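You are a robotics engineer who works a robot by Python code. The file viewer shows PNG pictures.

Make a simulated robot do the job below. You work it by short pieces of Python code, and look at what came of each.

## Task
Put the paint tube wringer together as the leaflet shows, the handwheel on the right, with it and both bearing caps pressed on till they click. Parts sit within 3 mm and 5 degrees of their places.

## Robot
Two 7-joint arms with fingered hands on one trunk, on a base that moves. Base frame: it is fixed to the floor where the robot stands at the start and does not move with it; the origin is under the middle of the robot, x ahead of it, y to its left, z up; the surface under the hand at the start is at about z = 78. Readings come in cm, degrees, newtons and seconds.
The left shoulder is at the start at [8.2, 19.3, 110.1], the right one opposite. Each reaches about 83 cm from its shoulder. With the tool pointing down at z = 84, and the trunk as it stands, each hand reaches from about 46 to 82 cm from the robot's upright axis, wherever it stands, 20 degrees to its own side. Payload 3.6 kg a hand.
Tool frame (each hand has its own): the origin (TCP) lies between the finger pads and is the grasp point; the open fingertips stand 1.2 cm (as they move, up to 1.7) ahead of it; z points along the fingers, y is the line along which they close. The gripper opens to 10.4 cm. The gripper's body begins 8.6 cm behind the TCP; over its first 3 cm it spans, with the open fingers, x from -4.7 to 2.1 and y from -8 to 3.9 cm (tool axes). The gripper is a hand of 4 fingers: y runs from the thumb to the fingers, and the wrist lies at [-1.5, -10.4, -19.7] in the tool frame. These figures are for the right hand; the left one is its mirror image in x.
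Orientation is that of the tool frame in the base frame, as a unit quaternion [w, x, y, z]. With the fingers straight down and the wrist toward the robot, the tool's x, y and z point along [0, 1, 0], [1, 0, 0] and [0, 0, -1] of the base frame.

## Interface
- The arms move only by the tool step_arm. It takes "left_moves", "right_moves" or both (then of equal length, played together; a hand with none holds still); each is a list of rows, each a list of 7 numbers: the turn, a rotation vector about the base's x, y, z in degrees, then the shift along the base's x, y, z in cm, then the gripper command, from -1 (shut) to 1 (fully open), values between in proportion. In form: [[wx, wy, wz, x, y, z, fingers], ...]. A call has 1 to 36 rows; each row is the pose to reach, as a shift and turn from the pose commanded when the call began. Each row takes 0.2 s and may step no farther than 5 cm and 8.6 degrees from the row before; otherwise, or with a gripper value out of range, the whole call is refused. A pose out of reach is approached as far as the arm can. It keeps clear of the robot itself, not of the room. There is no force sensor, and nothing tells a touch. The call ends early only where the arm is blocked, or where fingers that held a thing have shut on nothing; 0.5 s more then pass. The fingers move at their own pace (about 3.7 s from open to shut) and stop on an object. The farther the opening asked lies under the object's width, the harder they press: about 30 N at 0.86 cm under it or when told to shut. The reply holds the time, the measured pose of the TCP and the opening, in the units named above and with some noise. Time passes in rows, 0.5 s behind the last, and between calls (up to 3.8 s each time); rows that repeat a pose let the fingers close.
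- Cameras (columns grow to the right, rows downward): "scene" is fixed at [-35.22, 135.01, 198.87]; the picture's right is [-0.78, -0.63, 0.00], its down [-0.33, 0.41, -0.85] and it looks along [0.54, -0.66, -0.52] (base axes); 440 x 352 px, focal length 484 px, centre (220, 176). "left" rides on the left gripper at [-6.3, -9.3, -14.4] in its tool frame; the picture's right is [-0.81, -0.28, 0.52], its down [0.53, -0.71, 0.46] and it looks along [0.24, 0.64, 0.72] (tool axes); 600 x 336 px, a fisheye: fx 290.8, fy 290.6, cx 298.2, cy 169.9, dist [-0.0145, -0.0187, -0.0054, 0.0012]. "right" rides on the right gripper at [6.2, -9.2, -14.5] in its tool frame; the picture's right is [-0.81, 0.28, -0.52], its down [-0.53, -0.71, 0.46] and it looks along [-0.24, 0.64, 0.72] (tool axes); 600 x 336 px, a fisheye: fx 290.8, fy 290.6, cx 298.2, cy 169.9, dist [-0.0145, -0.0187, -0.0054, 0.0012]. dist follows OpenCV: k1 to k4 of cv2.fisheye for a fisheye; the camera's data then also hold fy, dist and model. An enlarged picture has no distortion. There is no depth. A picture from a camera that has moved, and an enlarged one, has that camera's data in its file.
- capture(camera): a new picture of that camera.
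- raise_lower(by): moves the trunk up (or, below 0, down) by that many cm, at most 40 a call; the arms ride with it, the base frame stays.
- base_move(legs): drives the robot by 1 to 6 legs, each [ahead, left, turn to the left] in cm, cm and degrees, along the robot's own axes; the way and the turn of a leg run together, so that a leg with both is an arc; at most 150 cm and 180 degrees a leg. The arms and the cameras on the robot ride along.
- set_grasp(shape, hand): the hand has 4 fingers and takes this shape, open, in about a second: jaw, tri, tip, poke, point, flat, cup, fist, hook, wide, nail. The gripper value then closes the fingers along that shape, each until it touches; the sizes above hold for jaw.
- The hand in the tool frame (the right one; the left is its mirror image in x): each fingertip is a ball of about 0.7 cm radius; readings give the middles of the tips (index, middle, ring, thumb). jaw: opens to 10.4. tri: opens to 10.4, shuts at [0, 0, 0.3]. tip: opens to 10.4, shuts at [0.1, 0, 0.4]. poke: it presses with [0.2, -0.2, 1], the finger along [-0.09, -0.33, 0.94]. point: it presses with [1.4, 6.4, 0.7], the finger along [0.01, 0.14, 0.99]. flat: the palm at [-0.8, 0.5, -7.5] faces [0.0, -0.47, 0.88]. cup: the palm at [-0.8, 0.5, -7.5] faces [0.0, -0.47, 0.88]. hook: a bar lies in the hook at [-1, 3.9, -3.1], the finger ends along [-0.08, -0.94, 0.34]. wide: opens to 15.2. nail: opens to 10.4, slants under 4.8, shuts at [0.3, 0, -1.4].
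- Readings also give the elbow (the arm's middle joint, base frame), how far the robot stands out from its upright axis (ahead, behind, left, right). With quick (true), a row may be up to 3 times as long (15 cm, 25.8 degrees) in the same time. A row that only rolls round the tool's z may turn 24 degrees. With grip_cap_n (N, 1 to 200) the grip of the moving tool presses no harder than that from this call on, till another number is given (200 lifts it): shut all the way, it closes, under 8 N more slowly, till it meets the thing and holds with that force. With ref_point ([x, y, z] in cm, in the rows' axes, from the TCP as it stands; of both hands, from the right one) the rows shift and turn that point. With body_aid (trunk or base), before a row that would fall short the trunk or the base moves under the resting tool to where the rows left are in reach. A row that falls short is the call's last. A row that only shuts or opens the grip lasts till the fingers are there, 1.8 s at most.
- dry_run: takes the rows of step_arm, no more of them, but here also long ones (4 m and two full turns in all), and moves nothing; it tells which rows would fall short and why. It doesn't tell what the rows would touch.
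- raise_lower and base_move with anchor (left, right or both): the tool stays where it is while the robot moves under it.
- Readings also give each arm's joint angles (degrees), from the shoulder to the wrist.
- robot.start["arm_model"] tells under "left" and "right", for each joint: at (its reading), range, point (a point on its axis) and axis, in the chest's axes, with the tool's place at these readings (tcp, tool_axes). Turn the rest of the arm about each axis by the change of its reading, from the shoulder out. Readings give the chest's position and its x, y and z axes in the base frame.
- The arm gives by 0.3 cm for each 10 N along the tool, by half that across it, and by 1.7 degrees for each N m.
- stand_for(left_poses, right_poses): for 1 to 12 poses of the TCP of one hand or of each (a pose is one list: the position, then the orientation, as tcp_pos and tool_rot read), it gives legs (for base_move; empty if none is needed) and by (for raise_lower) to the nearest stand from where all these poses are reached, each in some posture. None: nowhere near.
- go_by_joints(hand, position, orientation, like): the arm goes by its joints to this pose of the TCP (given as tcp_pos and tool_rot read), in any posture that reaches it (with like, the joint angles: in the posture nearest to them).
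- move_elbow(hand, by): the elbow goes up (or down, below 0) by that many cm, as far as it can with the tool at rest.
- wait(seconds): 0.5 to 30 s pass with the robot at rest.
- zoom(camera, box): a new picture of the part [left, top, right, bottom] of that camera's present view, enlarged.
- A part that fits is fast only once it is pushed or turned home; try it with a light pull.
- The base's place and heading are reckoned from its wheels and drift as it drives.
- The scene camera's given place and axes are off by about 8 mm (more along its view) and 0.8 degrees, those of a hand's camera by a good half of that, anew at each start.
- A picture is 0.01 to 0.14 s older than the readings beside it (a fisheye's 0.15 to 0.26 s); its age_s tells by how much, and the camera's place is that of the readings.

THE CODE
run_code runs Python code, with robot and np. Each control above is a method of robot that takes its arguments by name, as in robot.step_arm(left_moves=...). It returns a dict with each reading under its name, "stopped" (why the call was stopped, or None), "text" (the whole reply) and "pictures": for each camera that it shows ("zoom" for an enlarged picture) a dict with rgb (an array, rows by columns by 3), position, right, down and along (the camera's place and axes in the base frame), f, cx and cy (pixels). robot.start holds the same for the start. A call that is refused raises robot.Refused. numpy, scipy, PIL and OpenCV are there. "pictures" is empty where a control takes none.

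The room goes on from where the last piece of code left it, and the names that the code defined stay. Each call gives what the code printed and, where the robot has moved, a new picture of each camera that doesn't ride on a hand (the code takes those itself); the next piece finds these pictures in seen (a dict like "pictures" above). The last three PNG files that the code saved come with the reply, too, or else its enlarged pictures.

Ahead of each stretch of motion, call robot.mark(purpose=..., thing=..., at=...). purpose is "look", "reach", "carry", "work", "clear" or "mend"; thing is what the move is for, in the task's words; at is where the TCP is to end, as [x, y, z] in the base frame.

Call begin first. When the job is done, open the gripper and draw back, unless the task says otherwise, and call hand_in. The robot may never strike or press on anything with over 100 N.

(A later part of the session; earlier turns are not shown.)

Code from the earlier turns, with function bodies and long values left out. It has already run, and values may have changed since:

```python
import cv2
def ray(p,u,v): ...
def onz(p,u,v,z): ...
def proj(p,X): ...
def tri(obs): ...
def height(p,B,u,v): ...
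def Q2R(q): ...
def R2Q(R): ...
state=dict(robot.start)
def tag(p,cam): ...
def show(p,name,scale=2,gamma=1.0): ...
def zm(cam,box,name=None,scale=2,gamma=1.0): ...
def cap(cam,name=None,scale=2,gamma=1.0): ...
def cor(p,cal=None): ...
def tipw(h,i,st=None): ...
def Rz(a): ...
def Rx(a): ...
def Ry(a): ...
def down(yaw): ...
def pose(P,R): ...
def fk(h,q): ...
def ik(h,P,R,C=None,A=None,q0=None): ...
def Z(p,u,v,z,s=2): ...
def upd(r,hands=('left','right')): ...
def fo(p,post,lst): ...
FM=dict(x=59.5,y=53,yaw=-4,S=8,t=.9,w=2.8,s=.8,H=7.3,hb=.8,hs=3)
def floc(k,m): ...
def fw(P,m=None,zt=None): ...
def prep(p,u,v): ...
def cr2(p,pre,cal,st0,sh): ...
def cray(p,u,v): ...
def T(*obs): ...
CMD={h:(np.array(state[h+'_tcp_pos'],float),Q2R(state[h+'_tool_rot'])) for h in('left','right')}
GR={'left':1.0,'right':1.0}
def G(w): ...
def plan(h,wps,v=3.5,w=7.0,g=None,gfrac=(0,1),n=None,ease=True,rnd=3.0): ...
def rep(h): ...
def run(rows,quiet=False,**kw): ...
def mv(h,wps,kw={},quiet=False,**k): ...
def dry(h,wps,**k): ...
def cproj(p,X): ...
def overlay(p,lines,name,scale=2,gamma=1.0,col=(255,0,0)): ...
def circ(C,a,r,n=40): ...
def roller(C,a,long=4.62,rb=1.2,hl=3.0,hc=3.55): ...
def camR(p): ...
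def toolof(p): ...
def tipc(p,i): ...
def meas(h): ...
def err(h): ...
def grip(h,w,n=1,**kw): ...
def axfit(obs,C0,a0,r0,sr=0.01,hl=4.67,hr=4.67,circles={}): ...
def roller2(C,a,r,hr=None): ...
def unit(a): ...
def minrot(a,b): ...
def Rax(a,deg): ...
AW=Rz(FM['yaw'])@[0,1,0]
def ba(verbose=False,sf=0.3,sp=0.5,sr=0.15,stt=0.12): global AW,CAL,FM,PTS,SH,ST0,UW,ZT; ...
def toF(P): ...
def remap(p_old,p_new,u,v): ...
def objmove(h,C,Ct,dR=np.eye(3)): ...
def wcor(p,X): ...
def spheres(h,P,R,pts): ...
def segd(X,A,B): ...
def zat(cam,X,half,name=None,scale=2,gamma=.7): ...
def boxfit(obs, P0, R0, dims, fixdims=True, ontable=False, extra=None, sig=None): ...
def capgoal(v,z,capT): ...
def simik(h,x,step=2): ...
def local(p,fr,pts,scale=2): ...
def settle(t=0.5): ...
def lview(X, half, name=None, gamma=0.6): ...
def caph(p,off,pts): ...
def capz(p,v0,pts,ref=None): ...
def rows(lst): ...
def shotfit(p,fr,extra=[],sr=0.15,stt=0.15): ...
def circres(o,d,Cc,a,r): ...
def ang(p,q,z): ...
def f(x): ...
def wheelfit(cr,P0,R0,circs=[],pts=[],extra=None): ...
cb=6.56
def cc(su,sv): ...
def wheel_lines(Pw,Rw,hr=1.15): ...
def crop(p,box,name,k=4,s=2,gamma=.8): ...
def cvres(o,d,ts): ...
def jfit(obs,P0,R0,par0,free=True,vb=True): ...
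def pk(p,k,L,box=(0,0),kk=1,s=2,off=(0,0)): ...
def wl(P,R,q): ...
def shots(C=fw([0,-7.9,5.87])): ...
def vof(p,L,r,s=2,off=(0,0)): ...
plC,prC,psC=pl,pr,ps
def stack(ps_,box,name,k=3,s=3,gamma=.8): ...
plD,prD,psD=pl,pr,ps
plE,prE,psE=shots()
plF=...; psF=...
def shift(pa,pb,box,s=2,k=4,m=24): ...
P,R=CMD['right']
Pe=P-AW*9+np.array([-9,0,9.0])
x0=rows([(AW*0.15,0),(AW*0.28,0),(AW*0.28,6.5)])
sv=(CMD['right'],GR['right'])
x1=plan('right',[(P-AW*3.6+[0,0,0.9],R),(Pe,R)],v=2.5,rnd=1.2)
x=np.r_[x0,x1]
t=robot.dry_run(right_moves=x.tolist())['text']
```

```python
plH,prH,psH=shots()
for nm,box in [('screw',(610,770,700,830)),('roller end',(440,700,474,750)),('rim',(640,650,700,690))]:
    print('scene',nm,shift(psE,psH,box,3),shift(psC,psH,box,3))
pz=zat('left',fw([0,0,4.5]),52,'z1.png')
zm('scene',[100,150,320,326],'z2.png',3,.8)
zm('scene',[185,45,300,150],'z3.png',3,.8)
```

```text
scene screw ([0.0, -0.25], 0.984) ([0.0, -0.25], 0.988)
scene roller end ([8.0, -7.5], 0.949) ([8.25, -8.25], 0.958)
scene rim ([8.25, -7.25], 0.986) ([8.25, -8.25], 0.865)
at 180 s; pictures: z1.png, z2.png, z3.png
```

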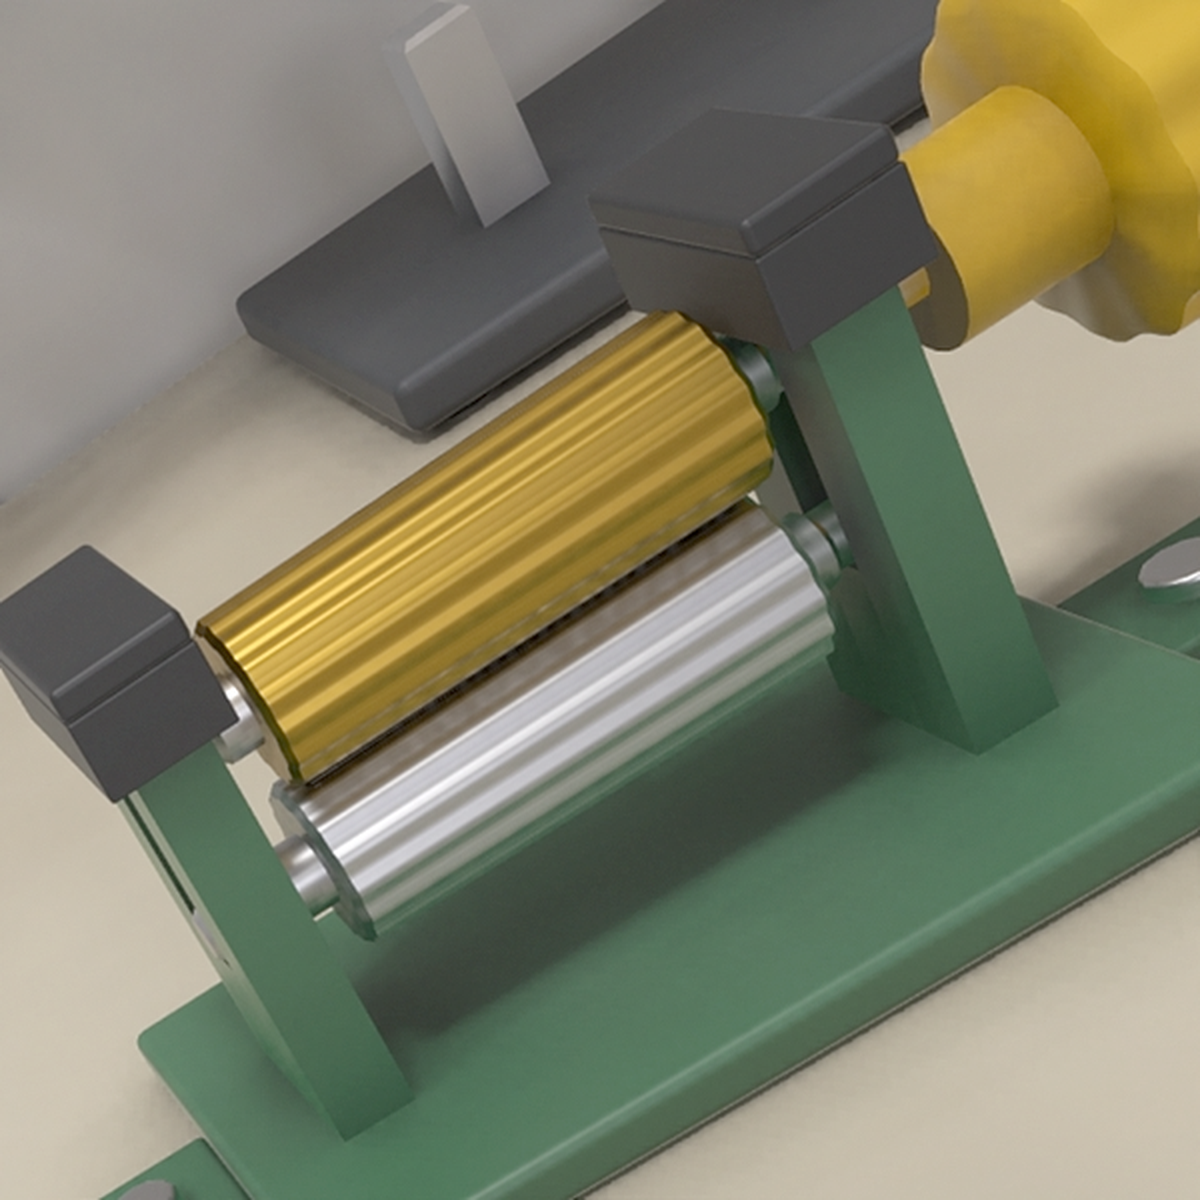

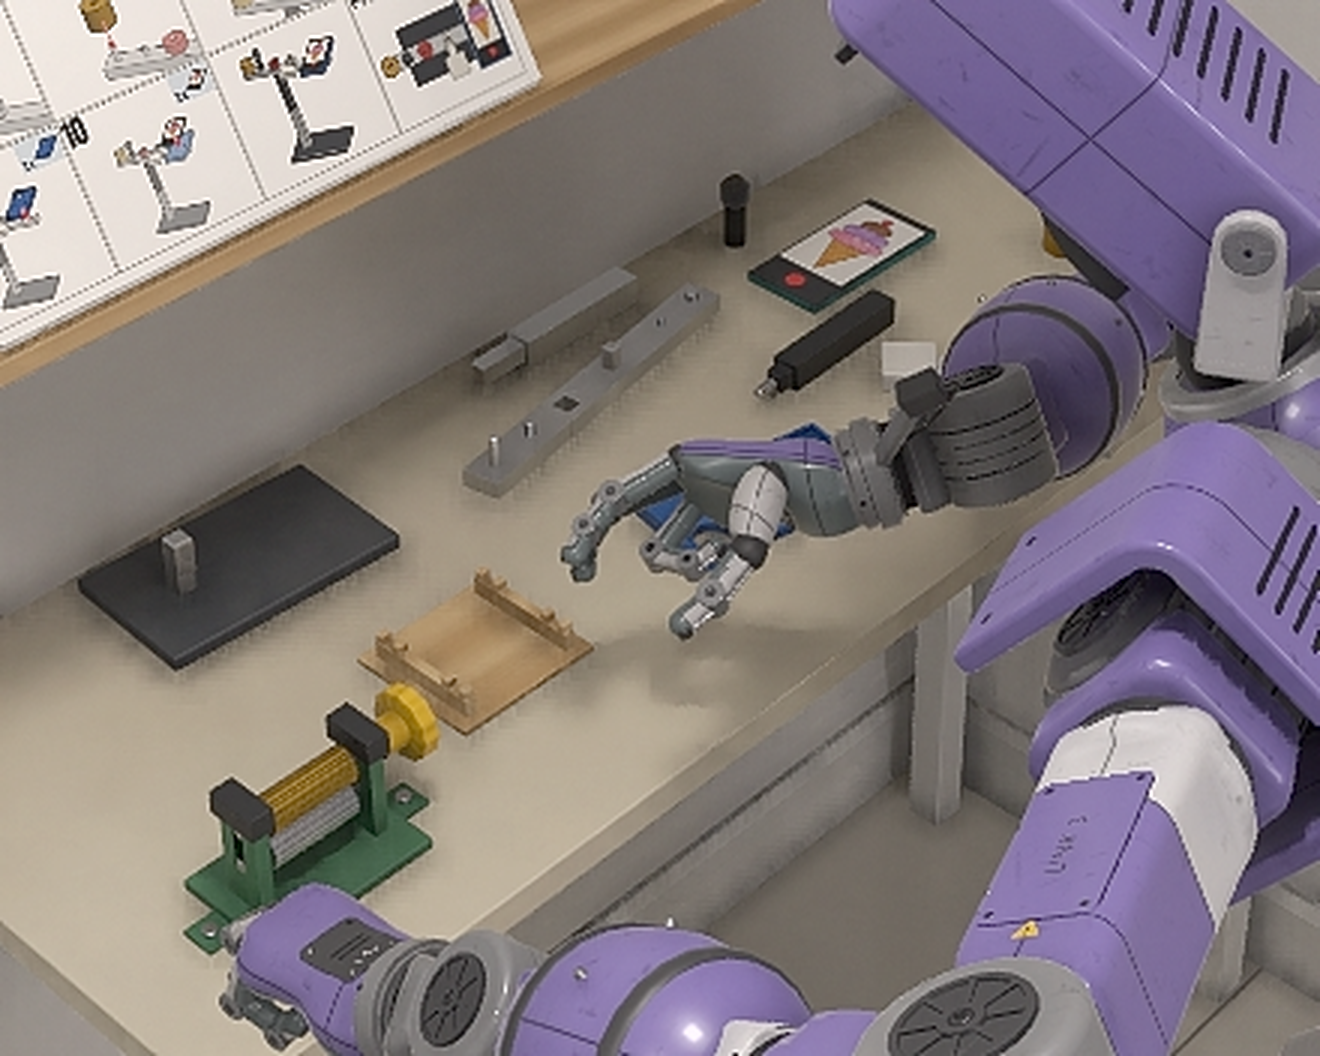

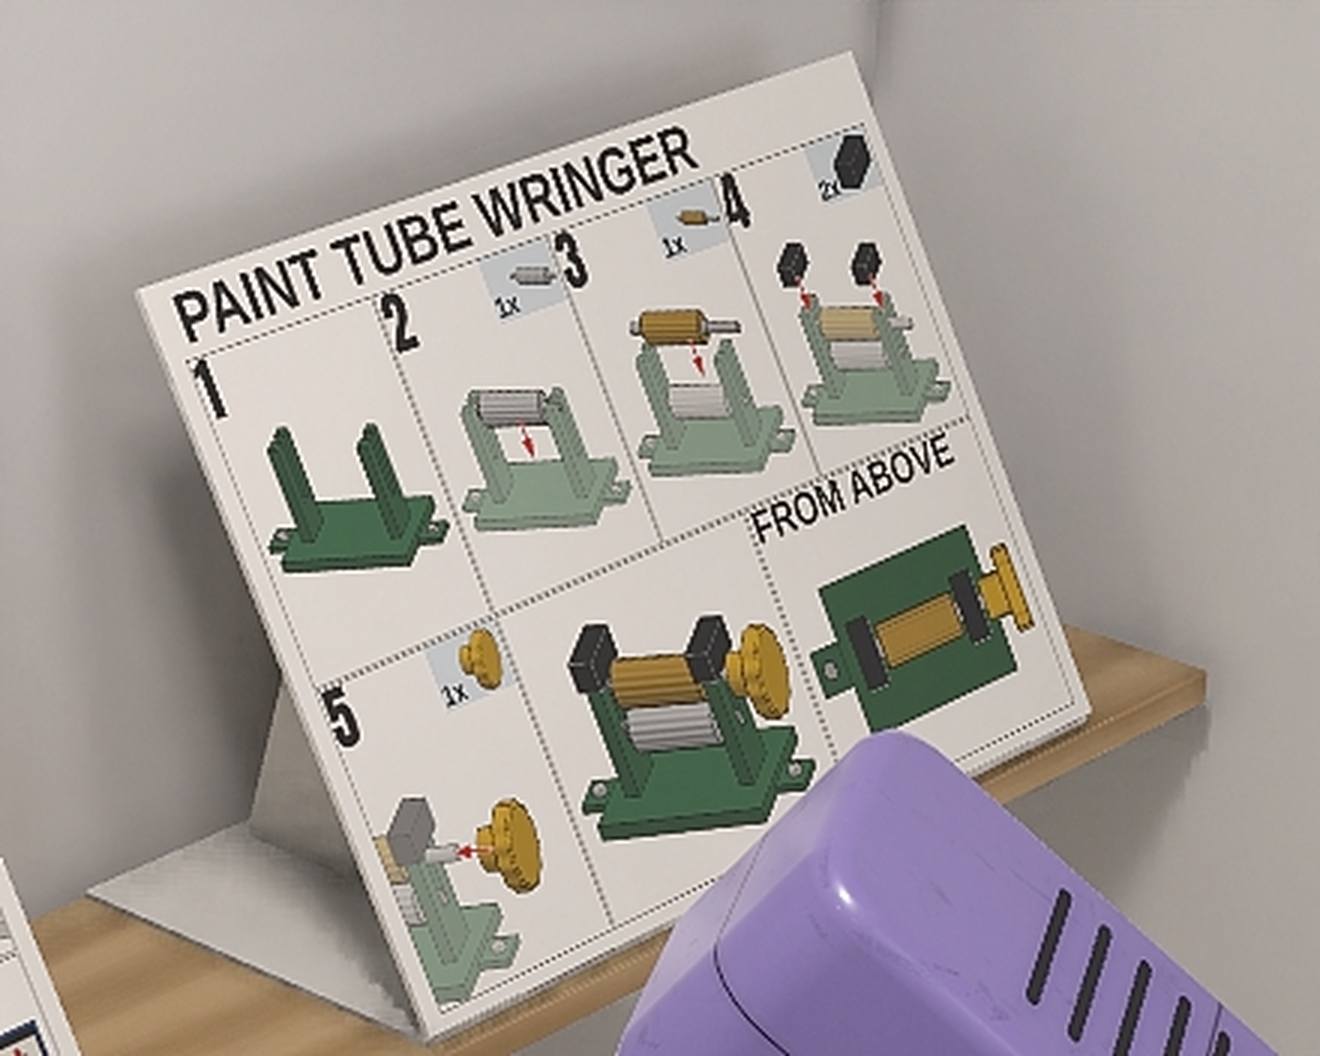

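```python
ccl=lambda su,sv: fw([su*1.8,4.2+sv*0.81,cb])
L=[(cc(-1,1),794,349),(cc(-1,-1),941,254),(ccl(-1,1),116,802),(ccl(-1,-1),237,722),(fw([-1.5,-3.7,.71]),979,754),(fw([-1.5,-4.7,.71]),1058,705),(fw([-1.5,4.7,.71]),346,1141),(fw([-1.5,3.7,.71]),412,1098)]
shotfit(pz,[],L); print([(cproj(pz,X)[0]*2-[u,v]).round(0).tolist() for X,u,v in L])
def vof2(p,L,r,zc):
    out=[]
    for u,v in L:
        o,d=cray(p,u/2,v/2); oF=toF(o)-[0.0,0,zc]; dF=Rz(FM['yaw']).T@d
        a=dF[0]**2+dF[2]**2; b=2*(oF[0]*dF[0]+oF[2]*dF[2]); c=oF[0]**2+oF[2]**2-r*r; t=(-b-np.sqrt(max(b*b-4*a*c,0)))/2/a; out.append(oF[1]+t*dF[1])
    return np.array(out)
for nm,l,r_,zc in [('brass',[(240,672),(275,725),(300,765)],[(720,345),(750,390),(770,440)],5.85),('grey',[(320,830),(350,880),(372,920)],[(785,535),(815,580),(832,620)],3.5)]:
    a,b=vof2(pz,l,1.17,zc),vof2(pz,r_,1.17,zc); print(nm,a,b,'centre',(a.mean()+b.mean())/2)
print('hub face',vof2(pz,[(967,310),(955,268)],1.09,5.85),'collar',vof2(pz,[(783,385),(770,358)],0.55,5.85))
ln=[circ(fw([0,v,5.85]),AW,1.17) for v in (-3.3,3.0)]+[circ(fw([0,v,3.5]),AW,1.17) for v in (-3.15,3.15)]+[circ(fw([0,v,5.85]),AW,1.09) for v in (-5.5,-7.14)]
overlay(pz,ln,'z1.png',2,.7)
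```

```text
left shot [ 0.05  0.1   0.05  0.02  0.12 -0.21] cost 7.7
[[1.0, 1.0], [-3.0, 1.0], [-1.0, 0.0], [1.0, -2.0], [-1.0, -0.0], [1.0, -1.0], [-2.0, 0.0], [3.0, -0.0]]
brass [2.97 2.96 2.91] [-3.1  -3.09 -3.08] centre -0.07148226134006452
grey [3.04 3.07 3.05] [-2.93 -2.94 -2.96] centre 0.054054399204300996
hub face [-5.45 -5.45] collar [-3.65 -3.64]
at 180 s; pictures: z1.png
```

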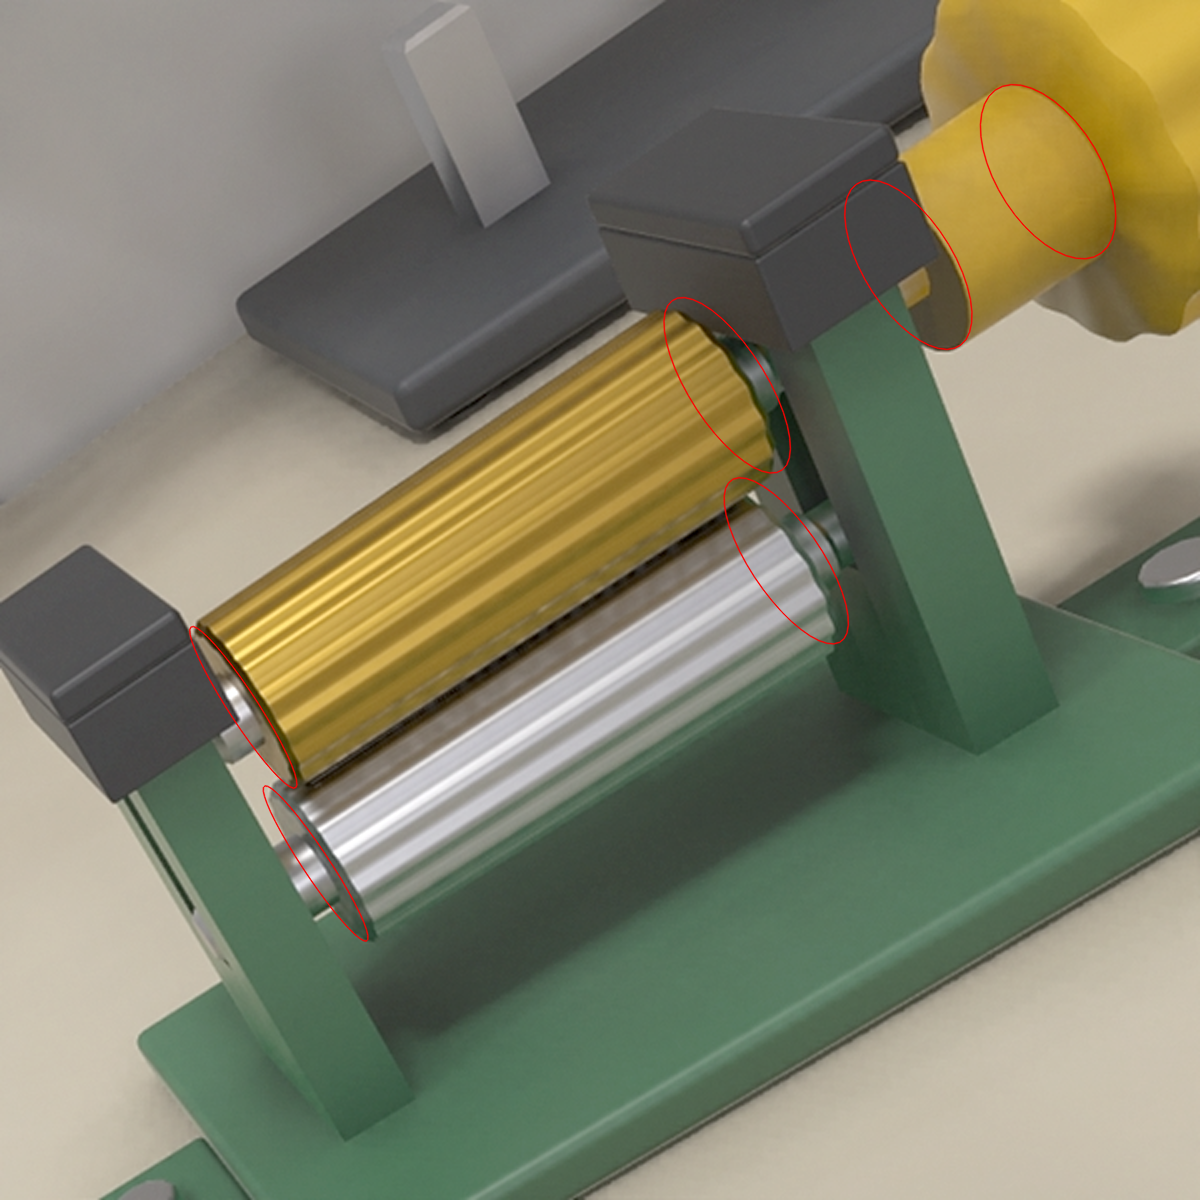

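Request:
hand_in()

```text
Handed in.
```

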